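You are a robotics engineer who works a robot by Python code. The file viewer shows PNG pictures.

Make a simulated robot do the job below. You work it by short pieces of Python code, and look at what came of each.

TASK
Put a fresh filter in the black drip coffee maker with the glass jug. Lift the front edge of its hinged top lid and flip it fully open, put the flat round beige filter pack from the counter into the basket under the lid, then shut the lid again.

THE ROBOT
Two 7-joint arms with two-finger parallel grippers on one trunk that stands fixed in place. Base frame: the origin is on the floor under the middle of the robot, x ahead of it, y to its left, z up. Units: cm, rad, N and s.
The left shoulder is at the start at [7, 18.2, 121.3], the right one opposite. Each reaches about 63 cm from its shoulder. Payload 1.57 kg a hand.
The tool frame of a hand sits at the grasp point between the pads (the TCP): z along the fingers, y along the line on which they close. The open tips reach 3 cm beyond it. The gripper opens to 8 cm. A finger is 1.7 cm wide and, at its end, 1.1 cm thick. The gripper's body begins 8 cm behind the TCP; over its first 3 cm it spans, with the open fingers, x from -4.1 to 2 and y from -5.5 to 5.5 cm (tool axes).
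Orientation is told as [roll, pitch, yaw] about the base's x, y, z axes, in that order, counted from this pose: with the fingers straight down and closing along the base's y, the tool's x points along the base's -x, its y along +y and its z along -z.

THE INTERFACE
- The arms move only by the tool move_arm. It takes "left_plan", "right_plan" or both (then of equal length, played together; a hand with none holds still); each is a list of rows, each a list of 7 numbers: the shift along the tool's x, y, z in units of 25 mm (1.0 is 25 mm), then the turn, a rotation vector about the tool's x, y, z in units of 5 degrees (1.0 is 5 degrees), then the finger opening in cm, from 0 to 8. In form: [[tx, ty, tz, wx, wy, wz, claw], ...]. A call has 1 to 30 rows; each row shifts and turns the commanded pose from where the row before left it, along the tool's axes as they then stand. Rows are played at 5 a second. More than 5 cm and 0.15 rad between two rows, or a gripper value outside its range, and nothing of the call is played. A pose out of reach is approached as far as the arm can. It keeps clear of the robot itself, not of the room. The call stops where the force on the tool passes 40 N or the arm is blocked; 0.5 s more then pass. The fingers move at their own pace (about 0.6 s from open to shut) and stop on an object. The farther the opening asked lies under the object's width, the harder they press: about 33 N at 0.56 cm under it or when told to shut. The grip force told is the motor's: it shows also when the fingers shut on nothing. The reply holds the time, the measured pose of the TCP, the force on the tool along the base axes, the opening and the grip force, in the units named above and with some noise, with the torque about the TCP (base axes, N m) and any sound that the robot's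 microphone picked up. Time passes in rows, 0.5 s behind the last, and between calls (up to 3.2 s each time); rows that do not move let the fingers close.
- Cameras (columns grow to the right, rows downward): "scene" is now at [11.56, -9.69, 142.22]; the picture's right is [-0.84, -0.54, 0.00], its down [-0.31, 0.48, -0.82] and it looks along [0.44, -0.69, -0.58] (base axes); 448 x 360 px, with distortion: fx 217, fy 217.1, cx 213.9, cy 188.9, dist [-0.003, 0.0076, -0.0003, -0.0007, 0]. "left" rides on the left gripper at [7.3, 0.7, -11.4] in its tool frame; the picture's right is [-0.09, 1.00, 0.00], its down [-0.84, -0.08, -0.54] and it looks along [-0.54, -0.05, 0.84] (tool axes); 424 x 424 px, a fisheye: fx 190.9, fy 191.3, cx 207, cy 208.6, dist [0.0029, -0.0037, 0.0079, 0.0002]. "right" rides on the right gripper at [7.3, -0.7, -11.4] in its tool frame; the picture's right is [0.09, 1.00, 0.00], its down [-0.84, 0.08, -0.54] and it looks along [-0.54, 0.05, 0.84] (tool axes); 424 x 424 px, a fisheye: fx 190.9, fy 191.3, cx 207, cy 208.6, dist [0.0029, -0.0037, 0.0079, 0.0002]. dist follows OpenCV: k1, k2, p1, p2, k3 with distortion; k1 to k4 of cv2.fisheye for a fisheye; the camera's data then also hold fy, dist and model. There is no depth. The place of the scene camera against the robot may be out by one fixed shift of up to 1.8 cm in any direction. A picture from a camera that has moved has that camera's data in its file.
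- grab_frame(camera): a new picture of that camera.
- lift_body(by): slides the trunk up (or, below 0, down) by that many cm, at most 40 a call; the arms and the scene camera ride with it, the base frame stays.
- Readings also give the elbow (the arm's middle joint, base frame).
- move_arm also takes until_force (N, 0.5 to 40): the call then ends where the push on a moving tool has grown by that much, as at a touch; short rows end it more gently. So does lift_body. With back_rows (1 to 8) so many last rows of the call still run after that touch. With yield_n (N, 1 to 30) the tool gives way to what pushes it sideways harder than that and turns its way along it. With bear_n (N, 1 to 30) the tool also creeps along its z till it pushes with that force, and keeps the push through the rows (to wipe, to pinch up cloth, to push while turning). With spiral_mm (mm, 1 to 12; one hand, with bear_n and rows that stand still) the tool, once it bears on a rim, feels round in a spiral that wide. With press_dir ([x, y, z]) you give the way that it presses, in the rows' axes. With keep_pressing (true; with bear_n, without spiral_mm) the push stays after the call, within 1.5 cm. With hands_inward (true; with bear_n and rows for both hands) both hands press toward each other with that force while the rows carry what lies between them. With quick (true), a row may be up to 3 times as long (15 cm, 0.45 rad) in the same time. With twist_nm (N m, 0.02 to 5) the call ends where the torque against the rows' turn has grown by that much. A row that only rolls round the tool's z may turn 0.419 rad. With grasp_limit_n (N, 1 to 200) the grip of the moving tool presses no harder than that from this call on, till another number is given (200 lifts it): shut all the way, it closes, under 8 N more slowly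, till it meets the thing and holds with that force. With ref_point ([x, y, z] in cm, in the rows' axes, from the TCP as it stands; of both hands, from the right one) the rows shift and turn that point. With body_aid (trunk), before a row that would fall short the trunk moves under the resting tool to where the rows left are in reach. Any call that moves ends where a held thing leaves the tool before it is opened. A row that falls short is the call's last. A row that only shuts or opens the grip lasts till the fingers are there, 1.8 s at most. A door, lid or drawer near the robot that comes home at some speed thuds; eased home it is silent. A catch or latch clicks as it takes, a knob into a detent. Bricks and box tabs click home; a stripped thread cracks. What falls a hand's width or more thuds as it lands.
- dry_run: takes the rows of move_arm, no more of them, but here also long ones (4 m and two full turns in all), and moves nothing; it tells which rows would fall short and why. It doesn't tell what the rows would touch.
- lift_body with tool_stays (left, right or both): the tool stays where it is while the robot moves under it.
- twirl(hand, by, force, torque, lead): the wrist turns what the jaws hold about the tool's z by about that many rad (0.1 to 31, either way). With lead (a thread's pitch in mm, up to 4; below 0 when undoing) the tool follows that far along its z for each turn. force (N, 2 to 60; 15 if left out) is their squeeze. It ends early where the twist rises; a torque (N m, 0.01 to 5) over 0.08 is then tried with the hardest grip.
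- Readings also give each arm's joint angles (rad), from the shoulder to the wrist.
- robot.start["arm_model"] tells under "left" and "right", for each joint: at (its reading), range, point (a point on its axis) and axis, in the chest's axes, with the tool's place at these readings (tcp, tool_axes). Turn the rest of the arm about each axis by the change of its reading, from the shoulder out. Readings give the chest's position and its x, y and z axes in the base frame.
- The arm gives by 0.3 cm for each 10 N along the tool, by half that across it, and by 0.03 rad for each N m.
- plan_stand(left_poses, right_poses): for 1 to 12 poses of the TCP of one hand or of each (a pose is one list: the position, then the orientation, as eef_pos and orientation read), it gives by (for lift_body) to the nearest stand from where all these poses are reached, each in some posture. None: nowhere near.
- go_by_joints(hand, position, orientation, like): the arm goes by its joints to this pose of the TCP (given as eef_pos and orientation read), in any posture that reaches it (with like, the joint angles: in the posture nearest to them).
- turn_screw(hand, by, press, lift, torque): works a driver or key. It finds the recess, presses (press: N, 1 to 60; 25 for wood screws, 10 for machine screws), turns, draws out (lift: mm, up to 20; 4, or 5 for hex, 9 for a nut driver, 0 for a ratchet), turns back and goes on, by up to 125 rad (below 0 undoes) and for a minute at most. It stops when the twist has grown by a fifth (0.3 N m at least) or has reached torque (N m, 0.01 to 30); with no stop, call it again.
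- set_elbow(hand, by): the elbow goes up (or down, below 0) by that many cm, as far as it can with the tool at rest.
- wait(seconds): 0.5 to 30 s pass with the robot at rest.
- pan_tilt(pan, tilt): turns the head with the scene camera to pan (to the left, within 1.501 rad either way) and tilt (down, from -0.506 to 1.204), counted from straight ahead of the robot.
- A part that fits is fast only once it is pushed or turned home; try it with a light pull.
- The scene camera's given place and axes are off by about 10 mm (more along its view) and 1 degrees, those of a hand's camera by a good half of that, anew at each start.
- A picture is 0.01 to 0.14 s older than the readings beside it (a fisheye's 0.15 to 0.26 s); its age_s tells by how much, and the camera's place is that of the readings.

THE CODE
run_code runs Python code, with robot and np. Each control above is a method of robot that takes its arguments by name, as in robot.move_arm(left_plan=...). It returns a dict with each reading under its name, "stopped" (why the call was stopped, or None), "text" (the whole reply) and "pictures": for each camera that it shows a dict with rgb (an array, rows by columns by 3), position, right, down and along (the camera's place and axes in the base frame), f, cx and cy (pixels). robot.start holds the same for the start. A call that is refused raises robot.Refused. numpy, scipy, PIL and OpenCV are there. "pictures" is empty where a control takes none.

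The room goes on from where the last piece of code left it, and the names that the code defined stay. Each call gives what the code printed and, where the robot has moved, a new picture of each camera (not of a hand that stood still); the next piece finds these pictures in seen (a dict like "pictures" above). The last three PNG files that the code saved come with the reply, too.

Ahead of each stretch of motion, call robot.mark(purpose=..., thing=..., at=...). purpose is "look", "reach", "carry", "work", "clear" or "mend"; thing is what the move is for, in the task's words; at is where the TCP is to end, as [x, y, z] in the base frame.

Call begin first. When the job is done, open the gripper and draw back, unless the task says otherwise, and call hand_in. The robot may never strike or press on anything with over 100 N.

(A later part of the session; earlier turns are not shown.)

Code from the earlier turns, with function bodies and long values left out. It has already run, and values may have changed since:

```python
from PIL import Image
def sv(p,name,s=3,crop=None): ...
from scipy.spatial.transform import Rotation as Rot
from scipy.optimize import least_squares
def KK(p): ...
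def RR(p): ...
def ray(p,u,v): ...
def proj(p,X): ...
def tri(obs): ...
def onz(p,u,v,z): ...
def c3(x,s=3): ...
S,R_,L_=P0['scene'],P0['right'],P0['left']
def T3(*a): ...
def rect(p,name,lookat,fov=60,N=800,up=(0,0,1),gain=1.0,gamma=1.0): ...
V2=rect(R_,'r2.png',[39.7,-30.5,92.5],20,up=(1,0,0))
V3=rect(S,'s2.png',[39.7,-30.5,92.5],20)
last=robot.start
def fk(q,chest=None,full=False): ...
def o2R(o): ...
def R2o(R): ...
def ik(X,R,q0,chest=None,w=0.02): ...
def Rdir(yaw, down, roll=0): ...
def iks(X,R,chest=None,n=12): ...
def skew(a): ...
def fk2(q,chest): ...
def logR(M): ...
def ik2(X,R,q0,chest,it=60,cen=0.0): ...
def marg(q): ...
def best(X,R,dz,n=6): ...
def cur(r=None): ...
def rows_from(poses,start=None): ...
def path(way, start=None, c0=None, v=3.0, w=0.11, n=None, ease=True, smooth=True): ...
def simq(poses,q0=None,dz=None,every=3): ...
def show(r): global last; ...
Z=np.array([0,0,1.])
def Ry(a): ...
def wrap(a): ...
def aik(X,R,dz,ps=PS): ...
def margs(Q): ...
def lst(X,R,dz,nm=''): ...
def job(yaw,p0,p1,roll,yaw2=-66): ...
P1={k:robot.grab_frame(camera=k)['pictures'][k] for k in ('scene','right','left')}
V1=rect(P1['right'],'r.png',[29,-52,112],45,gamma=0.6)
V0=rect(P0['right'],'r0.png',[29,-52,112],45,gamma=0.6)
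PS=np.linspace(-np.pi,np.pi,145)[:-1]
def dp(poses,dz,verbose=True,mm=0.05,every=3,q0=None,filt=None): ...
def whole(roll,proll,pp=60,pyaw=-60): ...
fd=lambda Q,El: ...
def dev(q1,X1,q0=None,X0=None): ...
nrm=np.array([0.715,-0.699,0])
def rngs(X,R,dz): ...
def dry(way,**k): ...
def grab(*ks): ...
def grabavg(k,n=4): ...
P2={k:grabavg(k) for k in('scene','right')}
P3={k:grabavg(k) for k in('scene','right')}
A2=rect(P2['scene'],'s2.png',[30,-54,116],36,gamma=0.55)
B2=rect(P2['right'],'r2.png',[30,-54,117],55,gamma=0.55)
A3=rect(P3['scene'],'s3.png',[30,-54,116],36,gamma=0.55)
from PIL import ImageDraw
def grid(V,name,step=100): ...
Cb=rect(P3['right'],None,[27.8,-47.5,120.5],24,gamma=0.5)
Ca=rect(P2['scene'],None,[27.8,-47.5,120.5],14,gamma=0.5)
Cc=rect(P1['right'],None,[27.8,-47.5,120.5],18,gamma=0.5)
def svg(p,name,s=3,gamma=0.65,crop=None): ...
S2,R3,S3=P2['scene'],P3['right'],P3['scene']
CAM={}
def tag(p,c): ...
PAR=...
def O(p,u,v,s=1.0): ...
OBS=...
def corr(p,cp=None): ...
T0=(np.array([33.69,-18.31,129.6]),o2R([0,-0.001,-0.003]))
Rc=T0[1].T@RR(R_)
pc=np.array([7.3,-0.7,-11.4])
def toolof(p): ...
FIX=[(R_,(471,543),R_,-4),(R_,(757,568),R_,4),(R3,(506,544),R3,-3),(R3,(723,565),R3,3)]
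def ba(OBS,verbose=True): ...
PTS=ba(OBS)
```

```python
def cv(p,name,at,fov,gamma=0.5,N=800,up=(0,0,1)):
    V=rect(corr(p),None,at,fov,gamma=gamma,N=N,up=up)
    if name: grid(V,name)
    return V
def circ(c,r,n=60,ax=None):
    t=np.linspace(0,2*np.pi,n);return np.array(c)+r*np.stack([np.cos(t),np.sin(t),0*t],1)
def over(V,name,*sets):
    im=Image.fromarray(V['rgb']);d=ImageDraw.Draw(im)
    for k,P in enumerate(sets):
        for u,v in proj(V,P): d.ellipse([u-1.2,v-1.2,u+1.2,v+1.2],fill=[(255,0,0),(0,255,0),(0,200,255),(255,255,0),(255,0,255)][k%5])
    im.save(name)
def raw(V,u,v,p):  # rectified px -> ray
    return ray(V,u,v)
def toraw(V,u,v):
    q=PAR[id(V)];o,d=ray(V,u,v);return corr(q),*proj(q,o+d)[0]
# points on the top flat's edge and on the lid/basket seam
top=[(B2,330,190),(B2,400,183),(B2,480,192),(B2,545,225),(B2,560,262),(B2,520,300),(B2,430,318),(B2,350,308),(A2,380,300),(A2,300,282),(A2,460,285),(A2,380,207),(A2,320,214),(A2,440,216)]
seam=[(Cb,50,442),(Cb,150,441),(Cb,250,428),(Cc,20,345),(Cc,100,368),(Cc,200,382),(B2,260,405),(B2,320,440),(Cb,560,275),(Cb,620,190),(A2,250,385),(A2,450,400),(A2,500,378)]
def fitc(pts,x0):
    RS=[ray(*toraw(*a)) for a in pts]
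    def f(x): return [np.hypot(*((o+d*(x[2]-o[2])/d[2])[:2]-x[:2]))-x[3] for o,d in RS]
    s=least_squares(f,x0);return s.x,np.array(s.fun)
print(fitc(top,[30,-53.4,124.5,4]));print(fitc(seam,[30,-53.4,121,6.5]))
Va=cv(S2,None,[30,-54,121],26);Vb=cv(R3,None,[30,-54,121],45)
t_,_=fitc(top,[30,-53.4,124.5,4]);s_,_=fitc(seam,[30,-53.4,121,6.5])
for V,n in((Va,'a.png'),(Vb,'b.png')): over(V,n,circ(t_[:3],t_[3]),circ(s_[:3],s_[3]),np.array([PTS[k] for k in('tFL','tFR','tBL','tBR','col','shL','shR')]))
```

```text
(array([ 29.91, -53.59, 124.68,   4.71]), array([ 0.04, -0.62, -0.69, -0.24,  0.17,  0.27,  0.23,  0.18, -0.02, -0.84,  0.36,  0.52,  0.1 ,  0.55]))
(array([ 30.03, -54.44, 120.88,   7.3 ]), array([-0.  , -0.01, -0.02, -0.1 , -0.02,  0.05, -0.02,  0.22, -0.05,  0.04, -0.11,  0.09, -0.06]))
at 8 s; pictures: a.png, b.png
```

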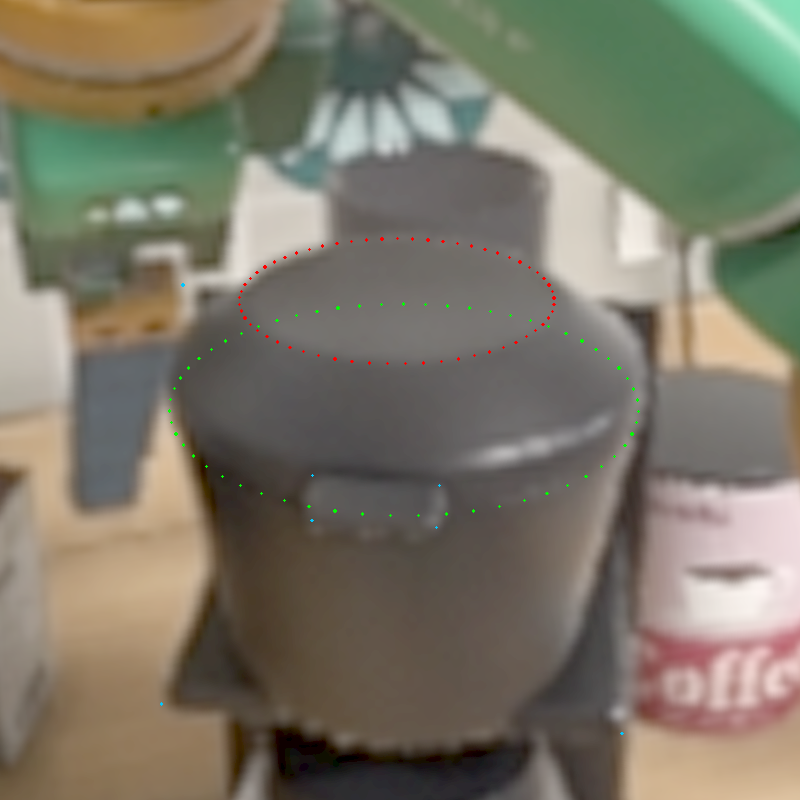

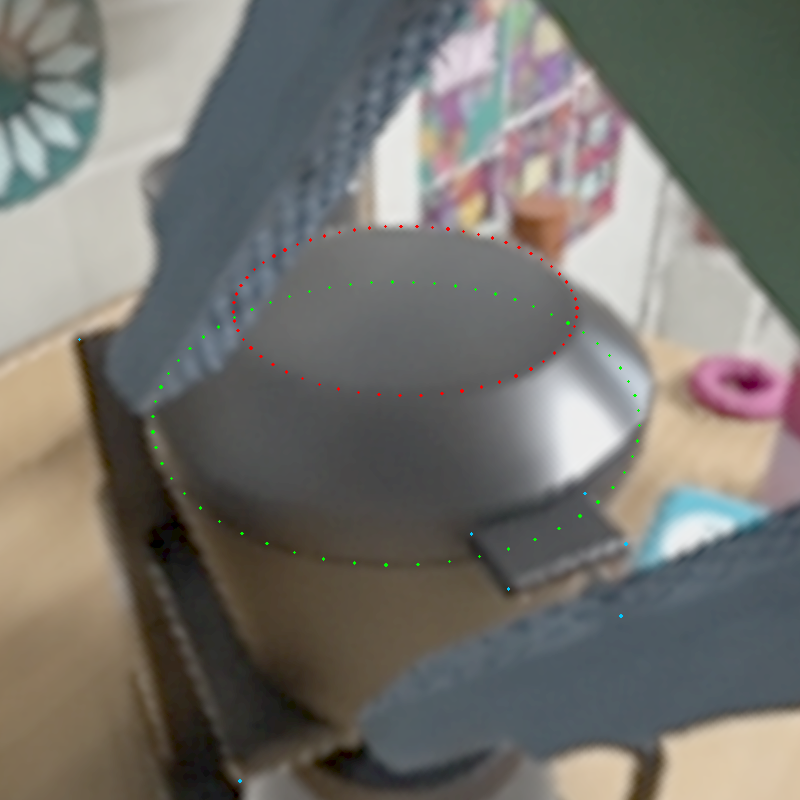

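```python
print('behind',tri([toraw(A2,393,168),toraw(B2,297,135)]))
C=np.array([30.05,-54.2,0]);hd=np.radians(-71);h=np.array([np.cos(hd),np.sin(hd),0]);lat=np.cross(Z,h)
def W3(s,l,z): return C+s*h+l*lat+z*Z
def tcp_low(tip,R,g): return tip-3*R[:,2]+g/2*R[:,1]   # tip: inner edge of the lower fingertip (roll -90: +y is up)
print(Rdir(-80,32,-90).T,lat)
Rp=Rdir(-82,34,-90);g=5.5
Xp=tcp_low(W3(-10.6,0.3,120.2),Rp,g);print(Xp)
qn=np.array(last['right_joint angles']);Xn,Rn=cur();ch=np.array(last['chest position'])
print(dry([(Xp,Rp,g)]))
Q,El,W=aik(Xp,Rp,9,PS);m=margs(Q);print(W)
for i in np.where((m>0.03)&(Q[:,5]>0)&(Q[:,4]<0))[0][::2]: print(Q[i],El[i].round(),'m%.2f'%m[i],[float(a) for a in dev(Q[i],Xp)])
```

```text
behind (array([ 33.74, -66.53, 123.42]), [0.18, 0.18])
[[ 0.98  0.17  0.  ]
 [ 0.09 -0.52  0.85]
 [ 0.15 -0.84 -0.53]] [ 0.95  0.33 -0.  ]
[ 26.75 -43.14 124.16]
(8, 'right hand would fall short: row 3, 4, 5, 6, 7 (row 3: joint 1, 6 at its end (1 is at the shoulder); short by 0.8 cm and 0.052 rad; another posture of the arm reaches the last pose; with body_aid the robot looks for a place from which the rows are in reach)')
[ 24.33 -25.9  135.9 ]
[ 2.72 -0.36  2.43  2.38 -1.43  0.24  0.79] [ 17. -12. 149.] m0.04 [62.6, 124.1, 11.7]
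[ 2.77 -0.3   2.48  2.38 -1.49  0.32  0.82] [ 16. -13. 149.] m0.08 [62.4, 124.1, 12.8]
[ 2.82 -0.24  2.54  2.38 -1.53  0.41  0.83] [ 16. -14. 150.] m0.03 [62.0, 124.1, 13.9]
[ 0.04  2.47 -0.17  2.38 -1.81  1.44  0.71] [  9. -32. 147.] m0.09 [8.1, 117.4, 30.6]
[ 0.05  2.4  -0.14  2.38 -1.83  1.52  0.69] [  8. -33. 146.] m0.14 [7.4, 117.9, 31.6]
[ 0.07  2.32 -0.11  2.38 -1.86  1.6   0.67] [  8. -34. 145.] m0.14 [6.7, 118.3, 32.3]
[ 0.08  2.24 -0.08  2.38 -1.88  1.68  0.65] [  8. -35. 144.] m0.14 [6.1, 118.8, 32.9]
[ 0.09  2.16 -0.05  2.38 -1.92  1.76  0.62] [  8. -36. 142.] m0.14 [5.4, 119.3, 33.6]
[ 0.09  2.09 -0.01  2.38 -1.95  1.84  0.59] [  8. -37. 141.] m0.14 [4.7, 119.8, 34.2]
[ 0.09  2.01  0.03  2.38 -1.98  1.91  0.56] [  8. -38. 140.] m0.10 [4.1, 120.3, 34.4]
at 8 s; pictures: scene
```

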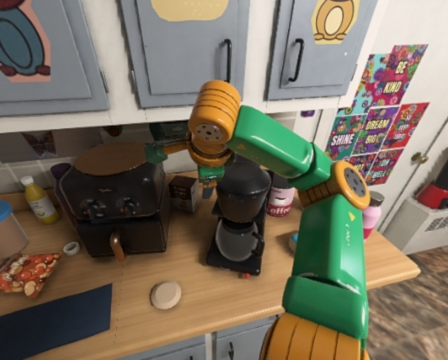

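```python
def hand_pts(X,R,g):
    P=[]
    for sy in(-1,1):
        for z_,t in((3,1.1),(1.5,1.1),(0,1.2),(-2,1.6),(-4,2),(-7,2.2)):
            for x_ in(-0.9,0.9):
                for y_ in(g/2,g/2+t): P.append([x_,sy*y_,z_])
    for x_ in(-4.1,2):
        for y_ in(-5.5,0,5.5): P+= [[x_,y_,-8],[x_,y_,-11]]
    for a in(-1.8,1.8):
        for b in (-1.8,1.8): P.append([7.8+a,-0.7+b,-11.0])
    return X+np.array(P)@R.T
def clear_closed(P):
    d=P-C;rr=np.hypot(d[:,0],d[:,1]);z=P[:,2];s=d@h;l=d@lat
    Rz=np.interp(z,[111,121,122.3,124.4],[5.2,7.35,7.4,4.7])
    a=np.where(z>124.4,np.hypot(np.maximum(rr-4.7,0),z-124.4),(rr-Rz)*np.where(z>122.3,0.62,1))
    b=np.linalg.norm(np.maximum(np.abs(np.c_[s+8.0,l,z-121.6])-[0.85,1.75,0.3],0),axis=1)
    return min(a.min(),b.min())
def jl(q1,g=6):
    c=[]
    for s in np.linspace(0,1,13):
        x,r,p,a=fk2(qn+(q1-qn)*s,ch);c.append(clear_closed(hand_pts(x+(Xn-fk2(qn,ch)[0]),r,g)))
    return round(float(min(c)),1)
for Xt,yw,pt in (([30,-41,128],-70,42),([29,-41,127],-76,40),([28.5,-41.5,126.5],-80,38),([30.5,-41,127],-70,42)):
    Xt=np.array(Xt,float);Q,El,W=aik(Xt,Rdir(yw,pt,-90),9,PS);m=margs(Q);print(Xt,W)
    for i in np.where((m>0.08)&(Q[:,5]>0)&(Q[:,4]<0)&(Q[:,1]>1.5))[0][::-1][:8:2]: print('  ',Q[i],El[i].round(),'m%.2f'%m[i],[float(a) for a in dev(Q[i],Xt)],jl(Q[i]))
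```

```text
[ 30. -41. 128.] [ 24.66 -26.34 142.05]
   [ 0.06  1.94  0.37  2.21 -1.84  1.92  0.18] [  9. -38. 139.] m0.09 [5.4, 123.3, 32.7] -0.4
   [ 0.12  2.01  0.27  2.21 -1.8   1.84  0.2 ] [  8. -38. 140.] m0.17 [6.1, 122.8, 32.7] -1.1
   [ 0.16  2.08  0.19  2.21 -1.76  1.76  0.22] [  7. -37. 141.] m0.25 [6.7, 122.2, 32.7] -1.8
   [ 0.18  2.16  0.13  2.21 -1.73  1.68  0.24] [  7. -36. 143.] m0.30 [7.4, 121.7, 32.6] -2.0
[ 29. -41. 127.] [ 25.11 -25.39 140.5 ]
   [ 0.02  2.01  0.31  2.25 -1.82  1.91  0.36] [  9. -38. 140.] m0.09 [5.9, 122.2, 32.8] -1.6
   [ 0.07  2.09  0.23  2.25 -1.79  1.83  0.38] [  8. -37. 141.] m0.17 [6.5, 121.7, 32.8] -1.7
   [ 0.09  2.16  0.16  2.25 -1.75  1.75  0.4 ] [  8. -36. 143.] m0.25 [7.2, 121.2, 32.6] -1.8
   [ 0.11  2.24  0.1   2.25 -1.72  1.67  0.41] [  8. -35. 144.] m0.26 [7.8, 120.7, 31.9] -1.7
[ 28.5 -41.5 126.5] [ 25.63 -25.2  139.43]
   [-0.01  2.07  0.26  2.26 -1.83  1.9   0.46] [  9. -37. 141.] m0.11 [6.3, 121.4, 33.3] -1.8
   [ 0.02  2.14  0.19  2.26 -1.79  1.82  0.48] [  9. -36. 142.] m0.19 [7.0, 120.9, 33.1] -1.7
   [ 0.05  2.22  0.13  2.26 -1.75  1.74  0.5 ] [  9. -35. 144.] m0.25 [7.6, 120.4, 32.4] -1.4
   [ 0.06  2.29  0.08  2.26 -1.72  1.66  0.51] [  8. -34. 145.] m0.25 [8.3, 119.9, 31.8] -1.1
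[ 30.5 -41.  127. ] [ 25.16 -26.34 141.05]
   [-0.    1.92  0.39  2.22 -1.88  1.91  0.21] [  9. -38. 138.] m0.10 [5.1, 123.1, 33.3] -0.8
   [ 0.07  1.99  0.28  2.22 -1.84  1.83  0.23] [  8. -38. 140.] m0.17 [5.7, 122.5, 33.3] -1.8
   [ 0.11  2.06  0.2   2.22 -1.8   1.76  0.25] [  8. -37. 141.] m0.25 [6.4, 122.0, 33.3] -1.9
   [ 0.13  2.14  0.14  2.22 -1.76  1.68  0.27] [  8. -36. 142.] m0.30 [7.1, 121.4, 33.1] -2.0
at 8 s; pictures: none, as the robot has not moved
```

```python
print('now',clear_closed(hand_pts(Xn,Rn,6)))
for Xt,yw,pt in (([32.7,-41,129],-50,52),([32,-39.5,129],-55,50),([32,-39,128],-60,48),([33,-39,127.5],-62,46),([32,-38.5,129],-62,45)):
    Xt=np.array(Xt,float);Q,El,W=aik(Xt,Rdir(yw,pt,-90),9,PS);m=margs(Q);print(Xt,W)
    for i in np.where((m>0.03)&(Q[:,5]>0)&(Q[:,4]<0)&(Q[:,1]>1.5))[0][::-1][:6:2]: print('  ',Q[i],El[i].round(),'m%.2f'%m[i],[float(a) for a in dev(Q[i],Xt)],jl(Q[i]))
```

```text
now 5.356288463570201
[ 32.7 -41.  129. ] [ 24.39 -31.1  145.55]
   [-0.48  1.7   1.17  1.99 -1.86  1.97 -0.4 ] [ 10. -40. 134.] m0.03 [3.3, 126.1, 35.1] 2.8
   [-0.08  1.74  0.73  1.99 -1.81  1.9  -0.38] [  9. -39. 135.] m0.11 [3.7, 125.6, 35.1] 2.9
   [ 0.12  1.8   0.48  1.99 -1.76  1.83 -0.36] [  8. -39. 136.] m0.18 [4.2, 125.1, 35.1] 2.1
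[ 32.  -39.5 129. ] [ 24.26 -28.44 145.09]
   [-0.16  1.79  0.79  2.08 -1.8   1.95 -0.18] [ 10. -39. 136.] m0.05 [4.3, 125.4, 33.4] 2.4
   [ 0.03  1.84  0.56  2.08 -1.75  1.88 -0.17] [  9. -39. 137.] m0.13 [4.8, 124.8, 33.4] 1.8
   [ 0.14  1.91  0.41  2.08 -1.71  1.8  -0.15] [  8. -38. 138.] m0.21 [5.4, 124.3, 33.4] 1.1
[ 32. -39. 128.] [ 24.97 -26.83 143.61]
   [-0.28  1.82  0.84  2.14 -1.83  1.97 -0.02] [ 10. -39. 136.] m0.03 [5.1, 124.8, 32.9] 1.6
   [-0.1   1.87  0.62  2.14 -1.79  1.9   0.  ] [ 10. -39. 138.] m0.11 [5.6, 124.3, 32.9] 1.0
   [ 0.02  1.94  0.46  2.14 -1.74  1.82  0.02] [  9. -38. 139.] m0.19 [6.1, 123.7, 32.9] 0.4
[ 33.  -39.  127.5] [ 26.15 -26.12 142.61]
   [-0.44  1.84  0.95  2.13 -1.89  1.97  0.04] [ 11. -39. 136.] m0.03 [5.7, 124.5, 33.4] 0.8
   [-0.26  1.89  0.72  2.13 -1.84  1.9   0.07] [ 11. -38. 138.] m0.11 [6.2, 124.0, 33.3] 0.3
   [-0.13  1.95  0.55  2.13 -1.8   1.82  0.09] [ 10. -38. 139.] m0.18 [6.7, 123.5, 33.3] -0.3
[ 32.  -38.5 129. ] [ 25.03 -25.39 143.85]
   [-0.18  1.91  0.72  2.16 -1.79  1.94  0.07] [ 10. -38. 138.] m0.06 [6.2, 124.4, 31.8] 0.8
   [-0.06  1.97  0.56  2.16 -1.75  1.86  0.09] [  9. -38. 140.] m0.14 [6.7, 123.9, 31.8] 0.2
   [ 0.02  2.04  0.44  2.16 -1.71  1.79  0.1 ] [  9. -37. 141.] m0.22 [7.2, 123.4, 31.8] -0.4
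at 8 s; pictures: none, as the robot has not moved
```

```python
Xt=np.array([32.7,-40.8,130.0]);Rt=Rdir(-51,51,-90);Q,El,W=aik(Xt,Rt,9,PS);m=margs(Q)
ii=np.where((m>0.1)&(Q[:,5]>0)&(Q[:,4]<0)&(Q[:,1]>1.5))[0];i=ii[np.argmin(Q[ii,1])];print(Q[i],jl(Q[i]),dev(Q[i],Xt))
robot.mark(purpose='reach',thing='front edge of the coffee maker lid',at=Xt.tolist())
try:
    r=robot.go_by_joints(hand='right',position=Xt.tolist(),orientation=R2o(Rt).tolist(),like=Q[i].tolist());show(r)
except robot.Refused as e: print('refused',e)
```

```text
[-0.06  1.79  0.71  1.98 -1.79  1.89 -0.35] 2.5 (np.float64(4.0), np.float64(125.7), np.float64(35.0))
None {'time_s': 13.0, 'right_eef_pos': [32.79, -40.77, 130.04], 'right_orientation': [0.68, 0.001, -2.463], 'right_contact_force': [-0.1, 0.0, 0.8], 'right_torque': [-0.01, 0.0, 0.03], 'right_opening': 5.99, 'right_finger_force': 0.2, 'right_joint angles': [0.003, 1.803, 0.644, 1.998, -1.768, 1.888, -0.332], 'right_elbow': [8.81, -39.11, 136.47], 'chest position': [0.26, -0.08, 130.18]}
> stops so far: 1
at 13 s; pictures: scene, right
```

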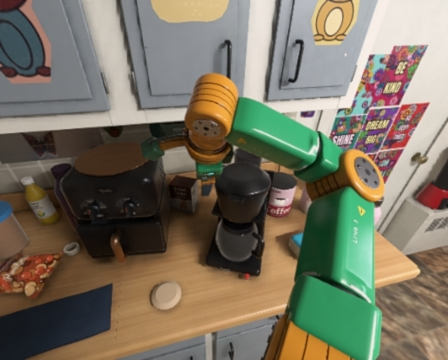

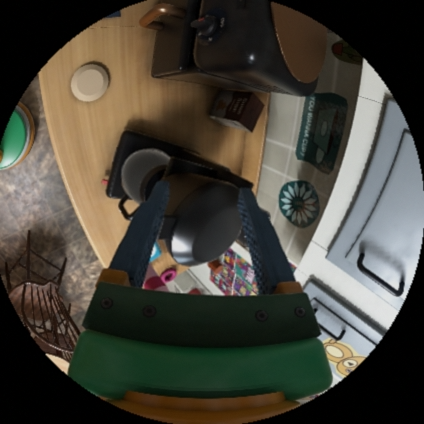

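```python
HS,HZ=7.4,121.3
def lidpt(a,rad,up=0,l=0):
    a=np.radians(a);return W3(HS-rad*np.cos(a)+up*np.sin(a),l,HZ+rad*np.sin(a)+up*np.cos(a))
g=5.5;Rp=Rdir(-82,34,-90);Xp=tcp_low(W3(-10.5,0.3,120.3),Rp,g)
Rv=Rdir(-73,40,-90);Xv=tcp_low(W3(-11.2,2.2,121.8),Rv,g)
way=[(Xv,Rv,g),(Xp,Rp,g)]
ps=path(way,v=1.6,w=0.09);print([round(clear_closed(hand_pts(*p)),1) for p in ps]);print(dry(way,v=1.6,w=.09))
arc=[]
for a,yw,pt in((0,-82,34),(20,-80,34),(40,-77,34),(60,-73,33),(80,-70,32),(100,-68,28),(108,-68,26)):
    Rr=Rdir(yw,pt,-90);arc.append((tcp_low(lidpt(a,15.1,-0.5),Rr,g),Rr,g))
print(dry(way+arc))
robot.mark(purpose='reach',thing='front edge of the coffee maker lid',at=Xp.tolist())
if min(clear_closed(hand_pts(*p)) for p in ps)>1.1 and dry(way,v=1.6,w=.09)[1].startswith('every'):
    r=robot.move_arm(right_plan=rows_from(ps));show(r)
    P4={k:tag(grabavg(k),k) for k in('scene','right')}
    Cd=rect(P4['right'],None,[27.5,-46.5,121.5],40,gamma=0.5);grid(Cd,'a.png');PAR[id(Cd)]=P4['right']
    Vb=cv(P4['right'],None,[28,-48,121.5],60);over(Vb,'b.png',circ(W3(0,0,121),7.35),np.array([PTS[k] for k in('tFL','tFR','tBL','tBR','shL')]))
```

```text
[np.float64(6.0), np.float64(5.2), np.float64(4.2), np.float64(3.3), np.float64(2.6), np.float64(2.4), np.float64(2.0), np.float64(1.8), np.float64(1.8)]
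(9, 'every row is in reach')
(18, 'every row is in reach')
None {'time_s': 15.2, 'right_eef_pos': [26.67, -43.25, 124.28], 'right_orientation': [0.979, 0.002, -3.001], 'right_contact_force': [-0.6, -0.4, 0.3], 'right_torque': [-0.01, 0.03, -0.01], 'right_opening': 5.51, 'right_finger_force': 0.0, 'right_joint angles': [0.113, 1.95, 0.04, 2.398, -2.011, 1.976, 0.536], 'right_elbow': [8.3, -38.7, 138.48], "right joints allow a turn about the tool's z of": [2.443, -3.665], 'chest position': [0.25, -0.11, 130.21]}
> stops so far: 1
at 15 s; pictures: scene, right, a.png, b.png
```

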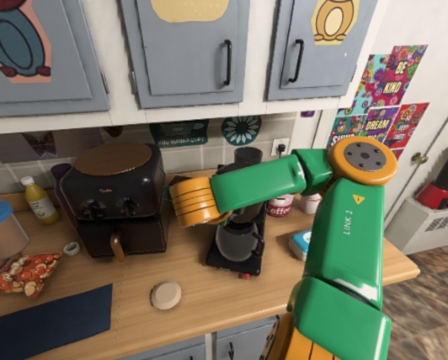

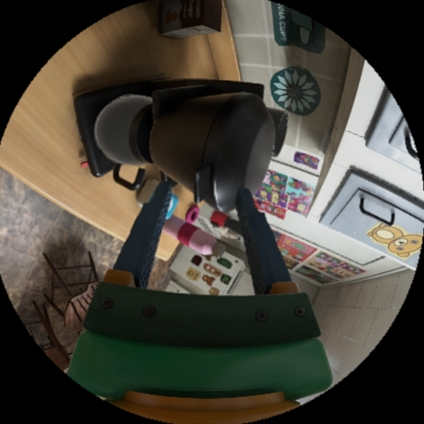

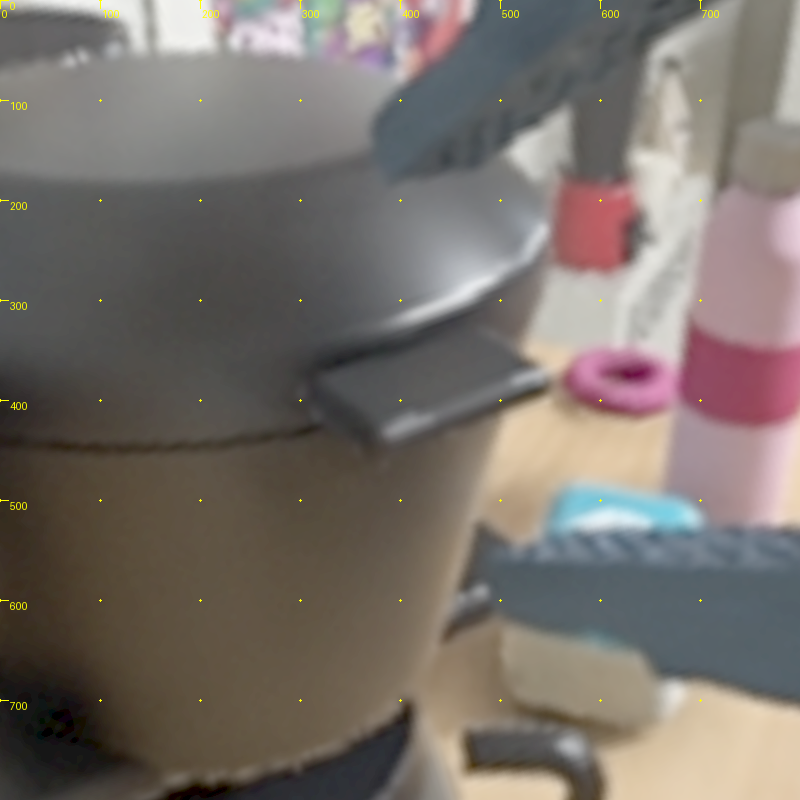

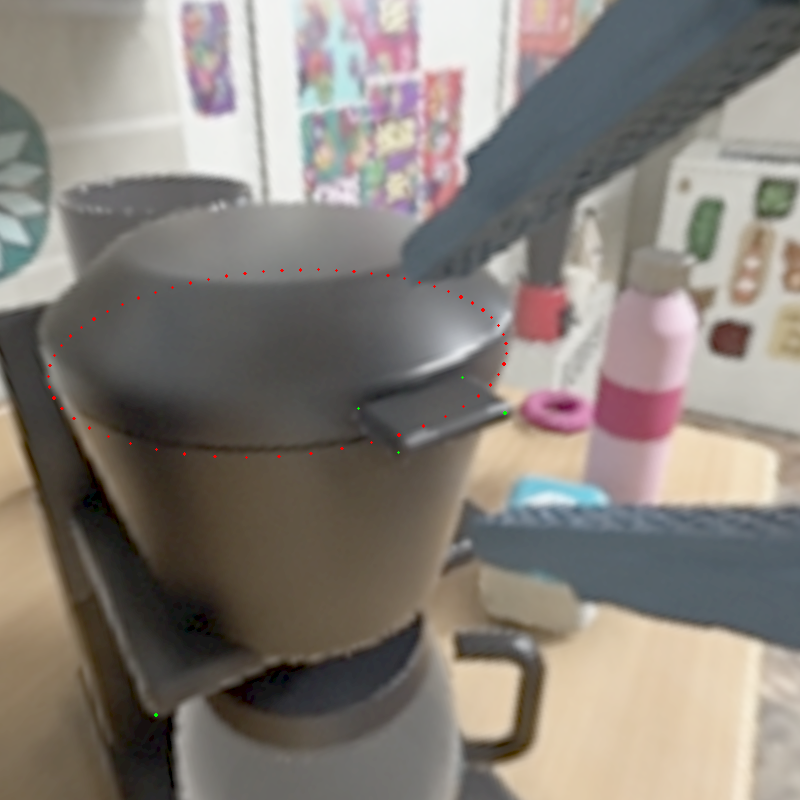

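```python
OBS['tFL'].append(O(Cd,382,437,.8));OBS['tFR'].append(O(Cd,548,380,.8));OBS['tBL'].append(O(Cd,315,377,1.2));OBS['tBR'].append(O(Cd,480,330,1.2))
def Ov(V,p,u,v,s=1.0):
    o,d=ray(V,u,v);return (p,*proj(corr(p),o+d)[0],s)
OBS['shL'].append(Ov(Vb,P4['right'],155,708,1.5))
seam+=[(Cd,10,440),(Cd,100,446),(Cd,200,445),(Cd,300,431)]
PTS=ba(OBS,False)
for k in('tFL','tFR','tBL','tBR','pack','shL','shR'): d=PTS[k]-C;print(k,PTS[k],'s,l',round(d@h,2),round(d@lat,2))
print(CAM);print(fitc(seam,[30,-53.4,121,6.5]))
```

```text
tFL [ 28.83 -45.07 121.95] s,l -9.03 1.82
tFR [ 25.67 -46.17 121.79] s,l -9.02 -1.53
tBL [ 29.42 -46.52 122.34] s,l -7.47 1.9
tBR [ 26.2  -47.79 122.07] s,l -7.32 -1.55
pack [ 39.93 -30.7   93.63] s,l -19.0 16.99
shL [ 35.78 -48.1  111.86] s,l -3.9 7.4
shR [ 21.98 -53.07 111.25] s,l -3.7 -7.26
{'scene': array([-0.  ,  0.02,  0.01,  0.11, -1.13, -1.29]), 'right': array([ 0.  ,  0.01, -0.  ,  0.15, -0.38, -0.52]), 'left': array([-0.  ,  0.  , -0.01,  0.01,  0.25, -0.03])}
(array([ 29.99, -54.32, 121.13,   7.38]), array([ 0.04,  0.04,  0.03, -0.13, -0.04,  0.04, -0.01,  0.26, -0.07, -0.03, -0.06,  0.16, -0.04, -0.06, -0.1 , -0.02,  0.  ]))
at 15 s; pictures: none, as the robot has not moved
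```

```python
C=np.array([30.02,-54.25,0]);HS,HZ=7.45,121.4
def arcpose(a,yw,pt,rad,g,up=-0.45):
    Rr=Rdir(yw,pt,-90);return (tcp_low(lidpt(a,rad,up,0.1),Rr,g),Rr,g)
Ri=Rdir(-81,33,-90)
way=[(tcp_low(W3(-8.5,0.2,120.25),Ri,g),Ri,g),(tcp_low(W3(-7.85,0.1,120.8),Ri,g),Ri,g)]
ps=path(way,v=0.8,ease=False)
ps+=[arcpose(a,np.interp(a,[0,70],[-81,-71]),np.interp(a,[0,70],[33,33]),np.interp(a,[0,20,70],[15.3,15.2,15.0]),np.interp(a,[20,70],[5.5,4.5])) for a in(1.5,4,8,13,19,25,31,37,43,49,55,60,64,67,69,70)]
print(len(ps),[round(float(clear_closed(hand_pts(*p))),1) for p in ps[:6]])
rows=rows_from(ps);t=robot.dry_run(right_plan=rows)['text'];print(t)
if t.startswith('every'):
    robot.mark(purpose='work',thing='hinged top lid of the coffee maker',at=ps[-1][0].tolist())
    r=robot.move_arm(right_plan=rows);show(r);print(ps[-1][0])
    P5={k:tag(grabavg(k),k) for k in('scene','right')}
    Vb=cv(P5['right'],'a.png',W3(3,0,127),75);Va=cv(P5['scene'],'b.png',W3(3,0,125),40)
```

```text
20 [1.3, 1.1, 0.6, 0.1, 0.0, 0.1]
every row is in reach
None {'time_s': 19.9, 'right_eef_pos': [30.47, -54.8, 138.86], 'right_orientation': [0.993, -0.002, -2.806], 'right_contact_force': [0.4, 0.1, 0.4], 'right_torque': [0.01, 0.04, 0.02], 'right_opening': 4.53, 'right_finger_force': 0.0, 'right_joint angles': [0.281, 2.21, -0.009, 1.548, -1.85, 1.442, -0.442], 'right_elbow': [5.56, -35.75, 143.21], "right joints allow a turn about the tool's z of": [3.491, -2.618], 'chest position': [0.16, -0.03, 130.3]}
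> stops so far: 1
[ 30.31 -54.79 138.86]
at 20 s; pictures: scene, right, a.png, b.png
```

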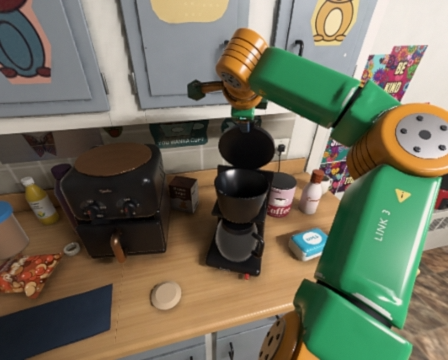

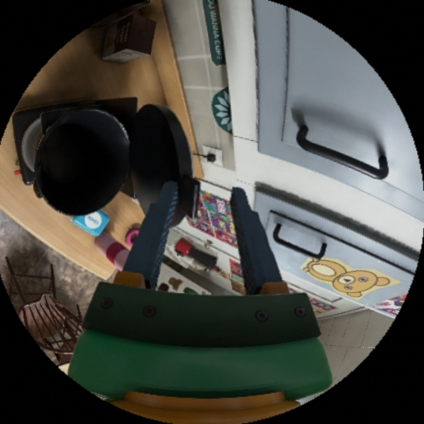

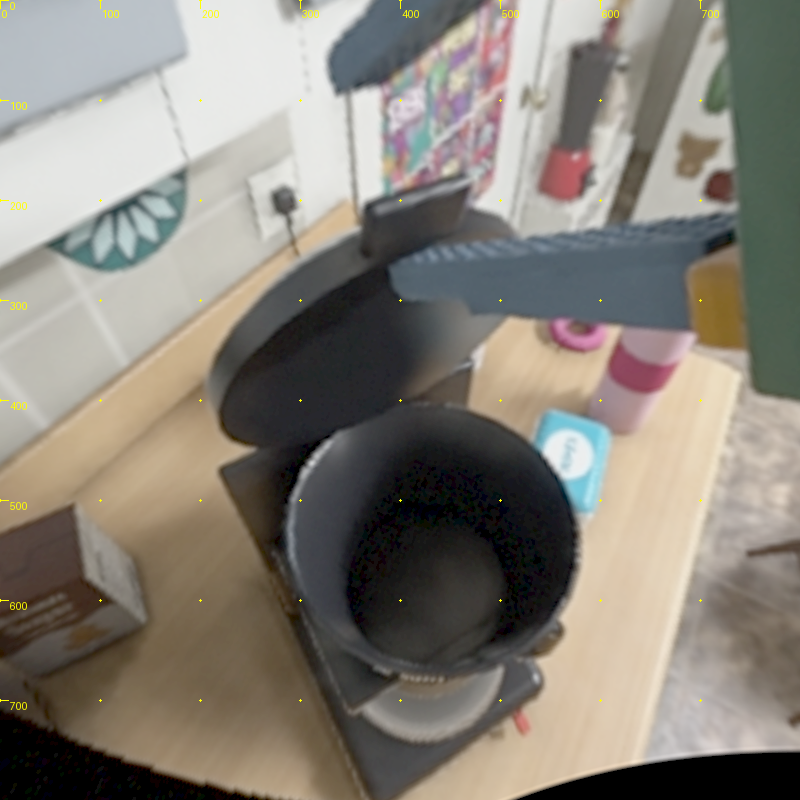

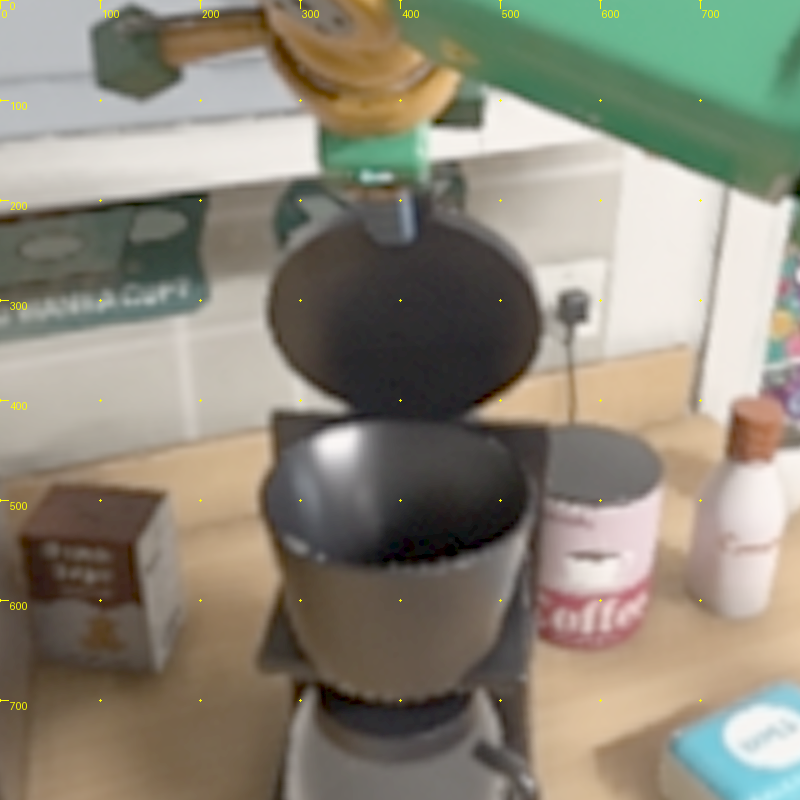

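```python
Vl=cv(P5['right'],'a.png',W3(3.5,1,130),52,gamma=0.42);Vk=cv(P5['right'],'b.png',W3(0,0,118),42,gamma=0.35);Vs=cv(P5['scene'],'c.png',W3(3,0,126),28,gamma=0.45)
print('handle low',tri([(corr(P5['right']),300,137),(corr(R3),c3(1100),c3(815)),(corr(P4['scene']),228,84)]))
print('handle top',tri([(corr(P5['right']),381,174),(corr(P4['scene']),229,41)]))
print('door corner',tri([(corr(P5['right']),258,152),(corr(R3),c3(997),c3(793))]),tri([(corr(P5['right']),258,152),(corr(P4['scene']),243,102)]))
```

```text
handle low (array([ 38.34, -60.  , 143.36]), [0.34, 0.23, 0.29])
handle top (array([ 38.55, -60.97, 151.73]), [0.11, 0.11])
door corner (array([ 36.69, -64.81, 138.53]), [0.04, 0.04]) (array([ 36.84, -66.89, 137.95]), [0.0, 0.0])
at 20 s; pictures: a.png, b.png, c.png
```

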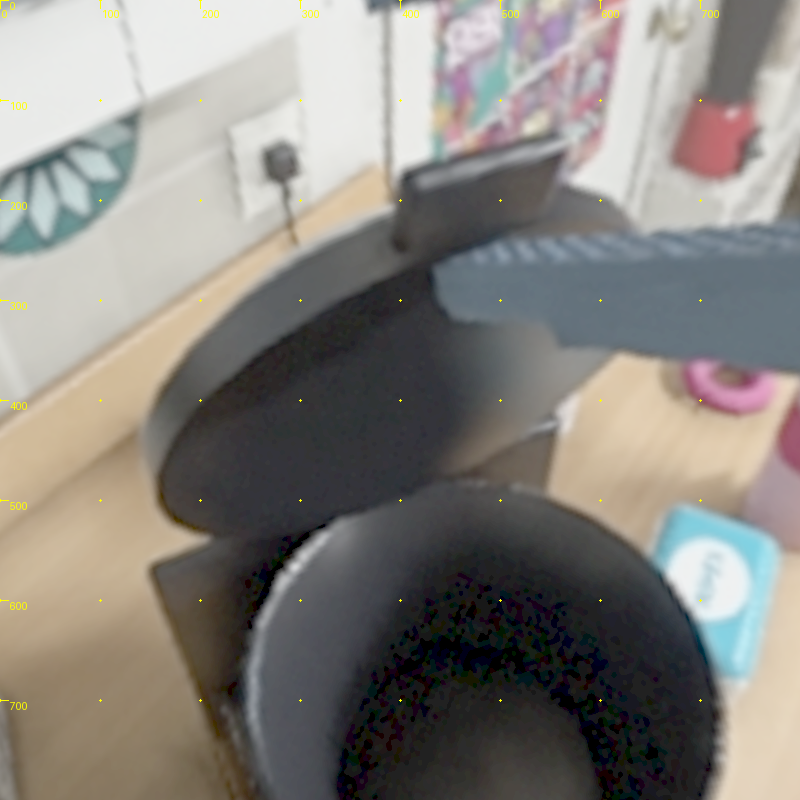

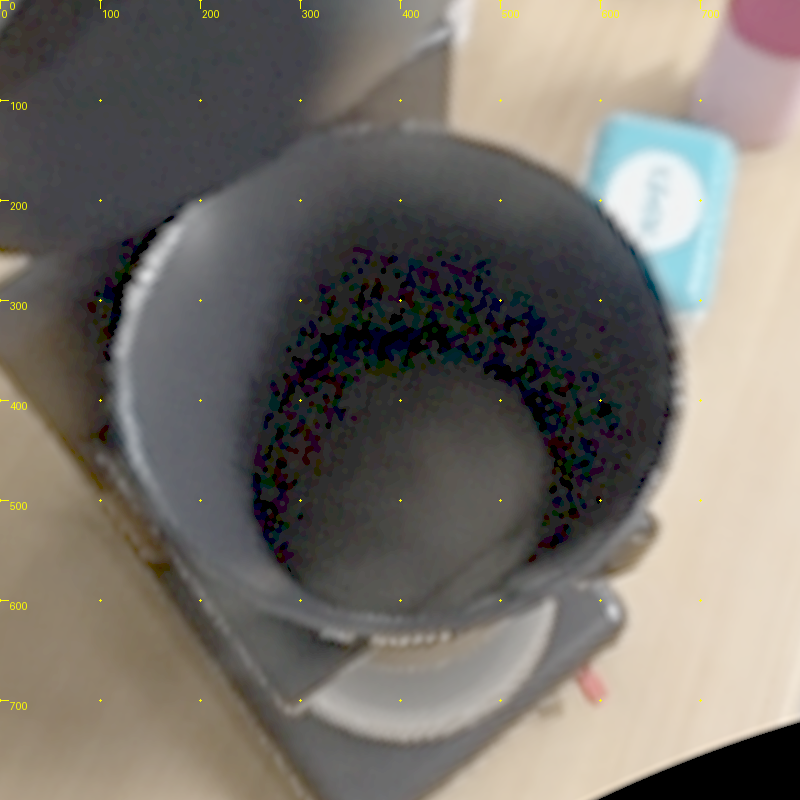

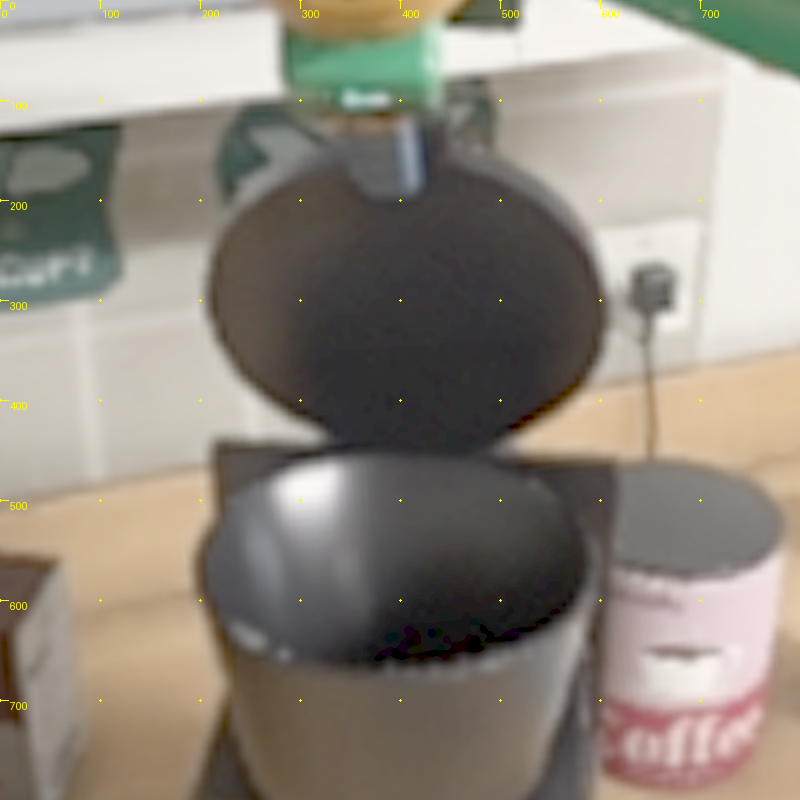

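```python
def lidT(P,a,hs,hz):
    # P: rows of (s,l,z) of the shut lid
    P=np.atleast_2d(np.array(P,float));a=np.radians(a);ds=P[:,0]-hs;dz_=P[:,2]-hz
    s=hs+ds*np.cos(a)+dz_*np.sin(a);z=hz-ds*np.sin(a)+dz_*np.cos(a)
    return C+s[:,None]*h+P[:,1:2]*lat+z[:,None]*Z
tt=np.linspace(0,2*np.pi,721);RIM=np.c_[7.42*np.cos(tt),7.42*np.sin(tt),121.17+0*tt]
TABF=np.array([[-9.05,1.8,121.88],[-9.05,-1.55,121.85]])
rimobs=[(Vl,[(160,490),(175,440),(230,375),(300,320),(370,282),(200,530),(240,536),(560,395),(615,355)]),(Vs,[(208,295),(230,220),(300,168),(500,178),(570,230),(605,310),(580,375),(520,430),(250,385),(320,432)])]
def fl(x):
    res=[];Pw=lidT(RIM,*x)
    for V,pts in rimobs:
        q=proj(V,Pw)
        for p in pts: res.append(np.linalg.norm(q-p,axis=1).min()/5)
    res+=list((proj(Vl,lidT(TABF,*x))-[[402,178],[560,142]]).ravel()/4)
    return res
s=least_squares(fl,[68,7.45,121.4],diff_step=1e-4);print(s.x,np.round(s.fun,1))
over(Vl,'a.png',lidT(RIM[::8],*s.x),lidT(TABF,*s.x),circ(W3(0,0,121.1),7.35));over(Vs,'b.png',lidT(RIM[::8],*s.x),lidT(TABF,*s.x),circ(W3(0,0,121.1),7.35))
over(Vk,'c.png',circ(W3(0,0,121.1),7.35),circ(W3(0,0,112),4.8),circ(W3(0,0,114),4.5))
for P in ([38.34,-60,143.4],[38.55,-61,151.7],[36.7,-64.8,138.5],[32.04,-72.73,137.75]): d=np.array(P)-C;print(d@h,d@lat,np.array(P)@nrm)
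```

```text
[ 69.62   7.52 121.73] [ 1.6  0.2  0.9  1.3  0.9  1.1  0.2  1.2  2.6  2.   0.1  1.2  0.4  0.4  0.6  1.4  0.1  1.6  0.6  0.3 -0.3 -0.1 -2. ]
8.145458854779617 5.994697660857668 69.3531
9.159346742814934 5.867688407276362 70.20224999999999
12.150016244346597 2.881320055480436 71.53569999999999
18.130830949078835 -4.106551971657638 73.74687
at 20 s; pictures: a.png, b.png, c.png
```

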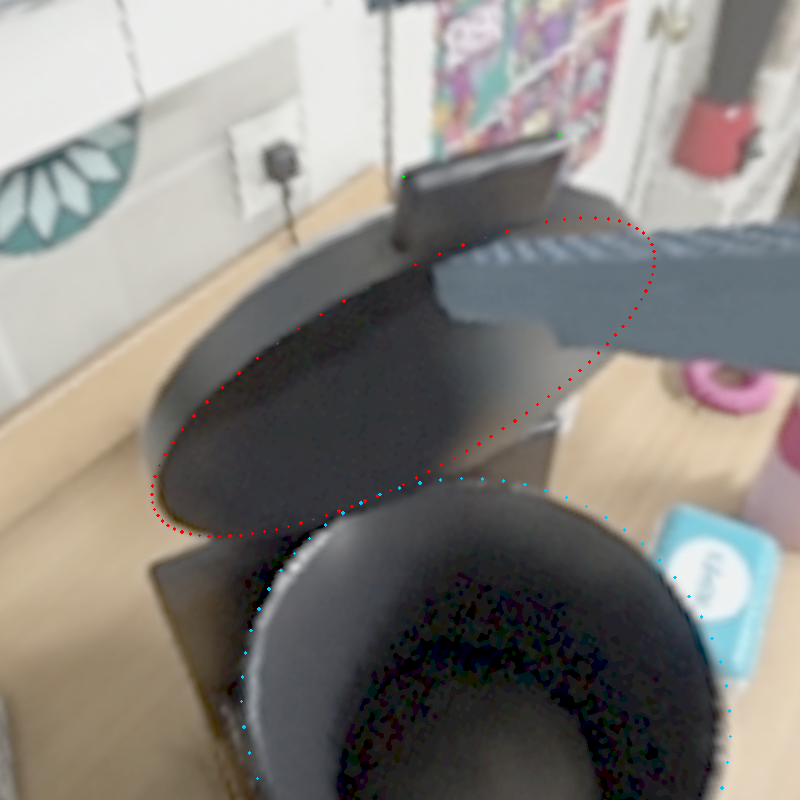

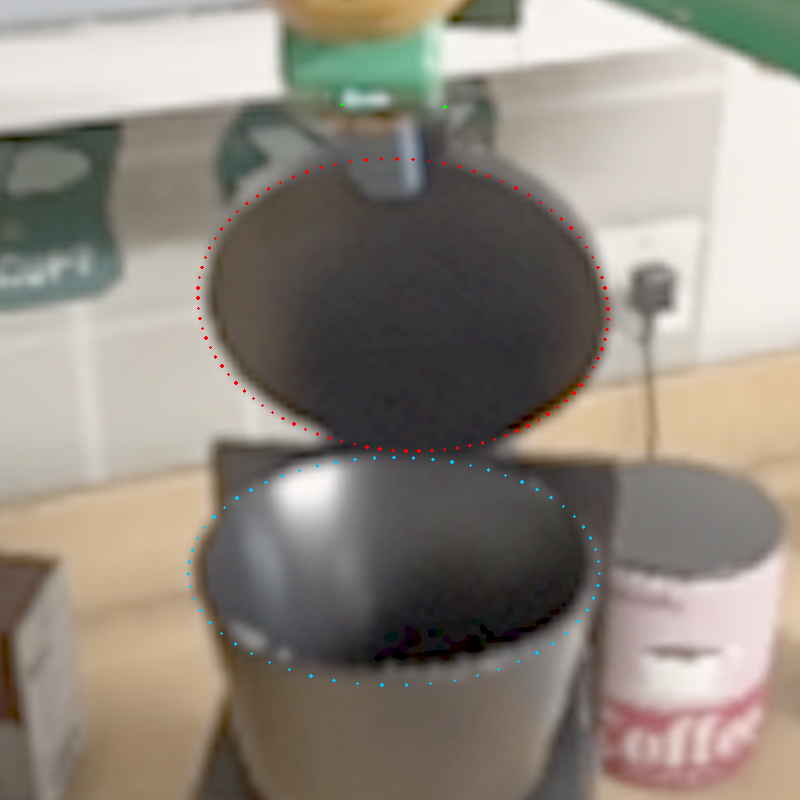

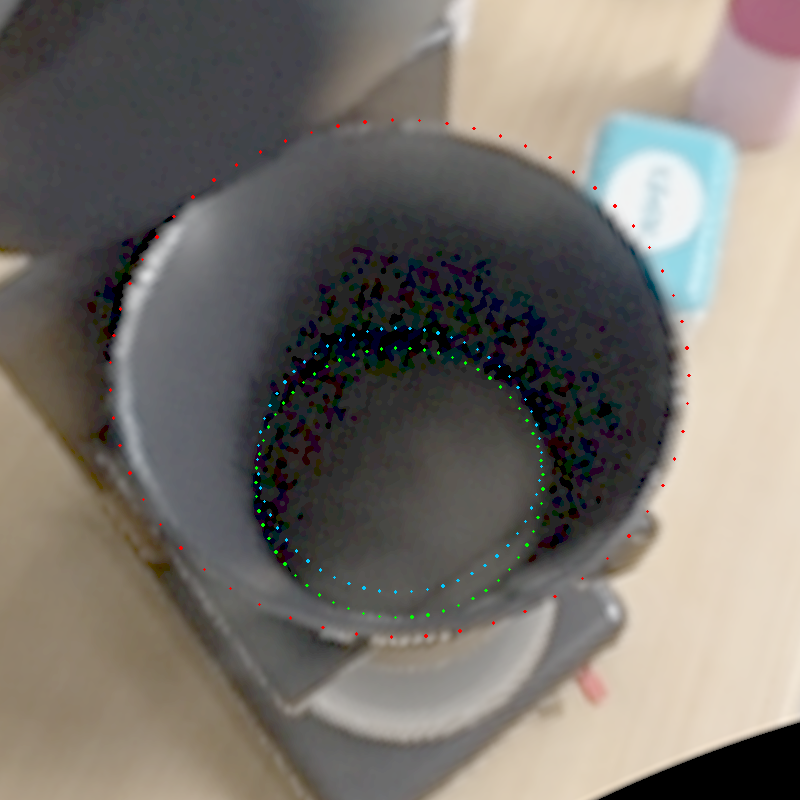

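```python
HS,HZ=7.5,121.6
def arcpose(a,yw,pt,rad,g,up=-0.3,l=0.0):
    Rr=Rdir(yw,pt,-90);return (tcp_low(lidpt(a,rad,up,l),Rr,g),Rr,g)
ps=[arcpose(a,np.interp(a,[70,100],[-71,-69]),np.interp(a,[70,100],[33,28]),np.interp(a,[70,100],[14.8,14.5]),np.interp(a,[70,90],[4.5,3.2])) for a in(72,75,78,81,84,87,90,92,94,96)]
rows=rows_from(ps);print(np.array(rows)[:2]);t=robot.dry_run(right_plan=rows)['text'];print(t)
if t.startswith('every'):
    robot.mark(purpose='work',thing='hinged top lid of the coffee maker',at=ps[-1][0].tolist())
    r=robot.move_arm(right_plan=rows,until_force=3);show(r);print(ps[-1][0])
    P6={k:tag(grabavg(k),k) for k in('scene','right')}
    Vl=cv(P6['right'],None,W3(8,1,130),52,gamma=0.42);Vs=cv(P6['scene'],None,W3(5,0,127),30,gamma=0.45)
    RIM=np.c_[7.25*np.cos(tt),7.25*np.sin(tt),121.17+0*tt]
    for V,n in((Vl,'a.png'),(Vs,'b.png')): over(V,n,np.r_[lidT(RIM[::10],96,7.52,121.73),lidT(TABF,96,7.52,121.73)],np.r_[lidT(RIM[::10],105,7.52,121.73),lidT(TABF,105,7.52,121.73)],circ(W3(0,0,121.1),7.15))
```

```text
[[-0.1   0.19  0.18 -0.09 -0.    0.03  4.37]
 [-0.    0.18  0.2  -0.1   0.03 -0.02  4.17]]
every row is in reach
stopped in row 7 (right hand): the force on the tool changed by as much as was asked; the commanded pose now lies on the row's line, as far along as the tool got {'time_s': 22.3, 'right_eef_pos': [31.5, -58.3, 139.13], 'right_orientation': [1.042, 0.0, -2.797], 'right_contact_force': [-0.9, 1.4, -1.1], 'right_torque': [0.07, 0.03, -0.04], 'right_opening': 3.23, 'right_finger_force': 0.3, 'right_joint angles': [0.201, 2.171, -0.01, 1.388, -1.906, 1.311, -0.524], 'right_elbow': [6.59, -36.01, 143.03], "right joints allow a turn about the tool's z of": [3.665, -2.443], 'chest position': [0.11, -0.03, 130.3]}
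> stops so far: 1
> stopped in row 7 (right hand): the force on the tool changed by as much as was asked; the commanded pose now lies on the row's line, as far along as the tool got
[ 32.2  -60.75 138.93]
at 22 s; pictures: scene, right, a.png, b.png
```

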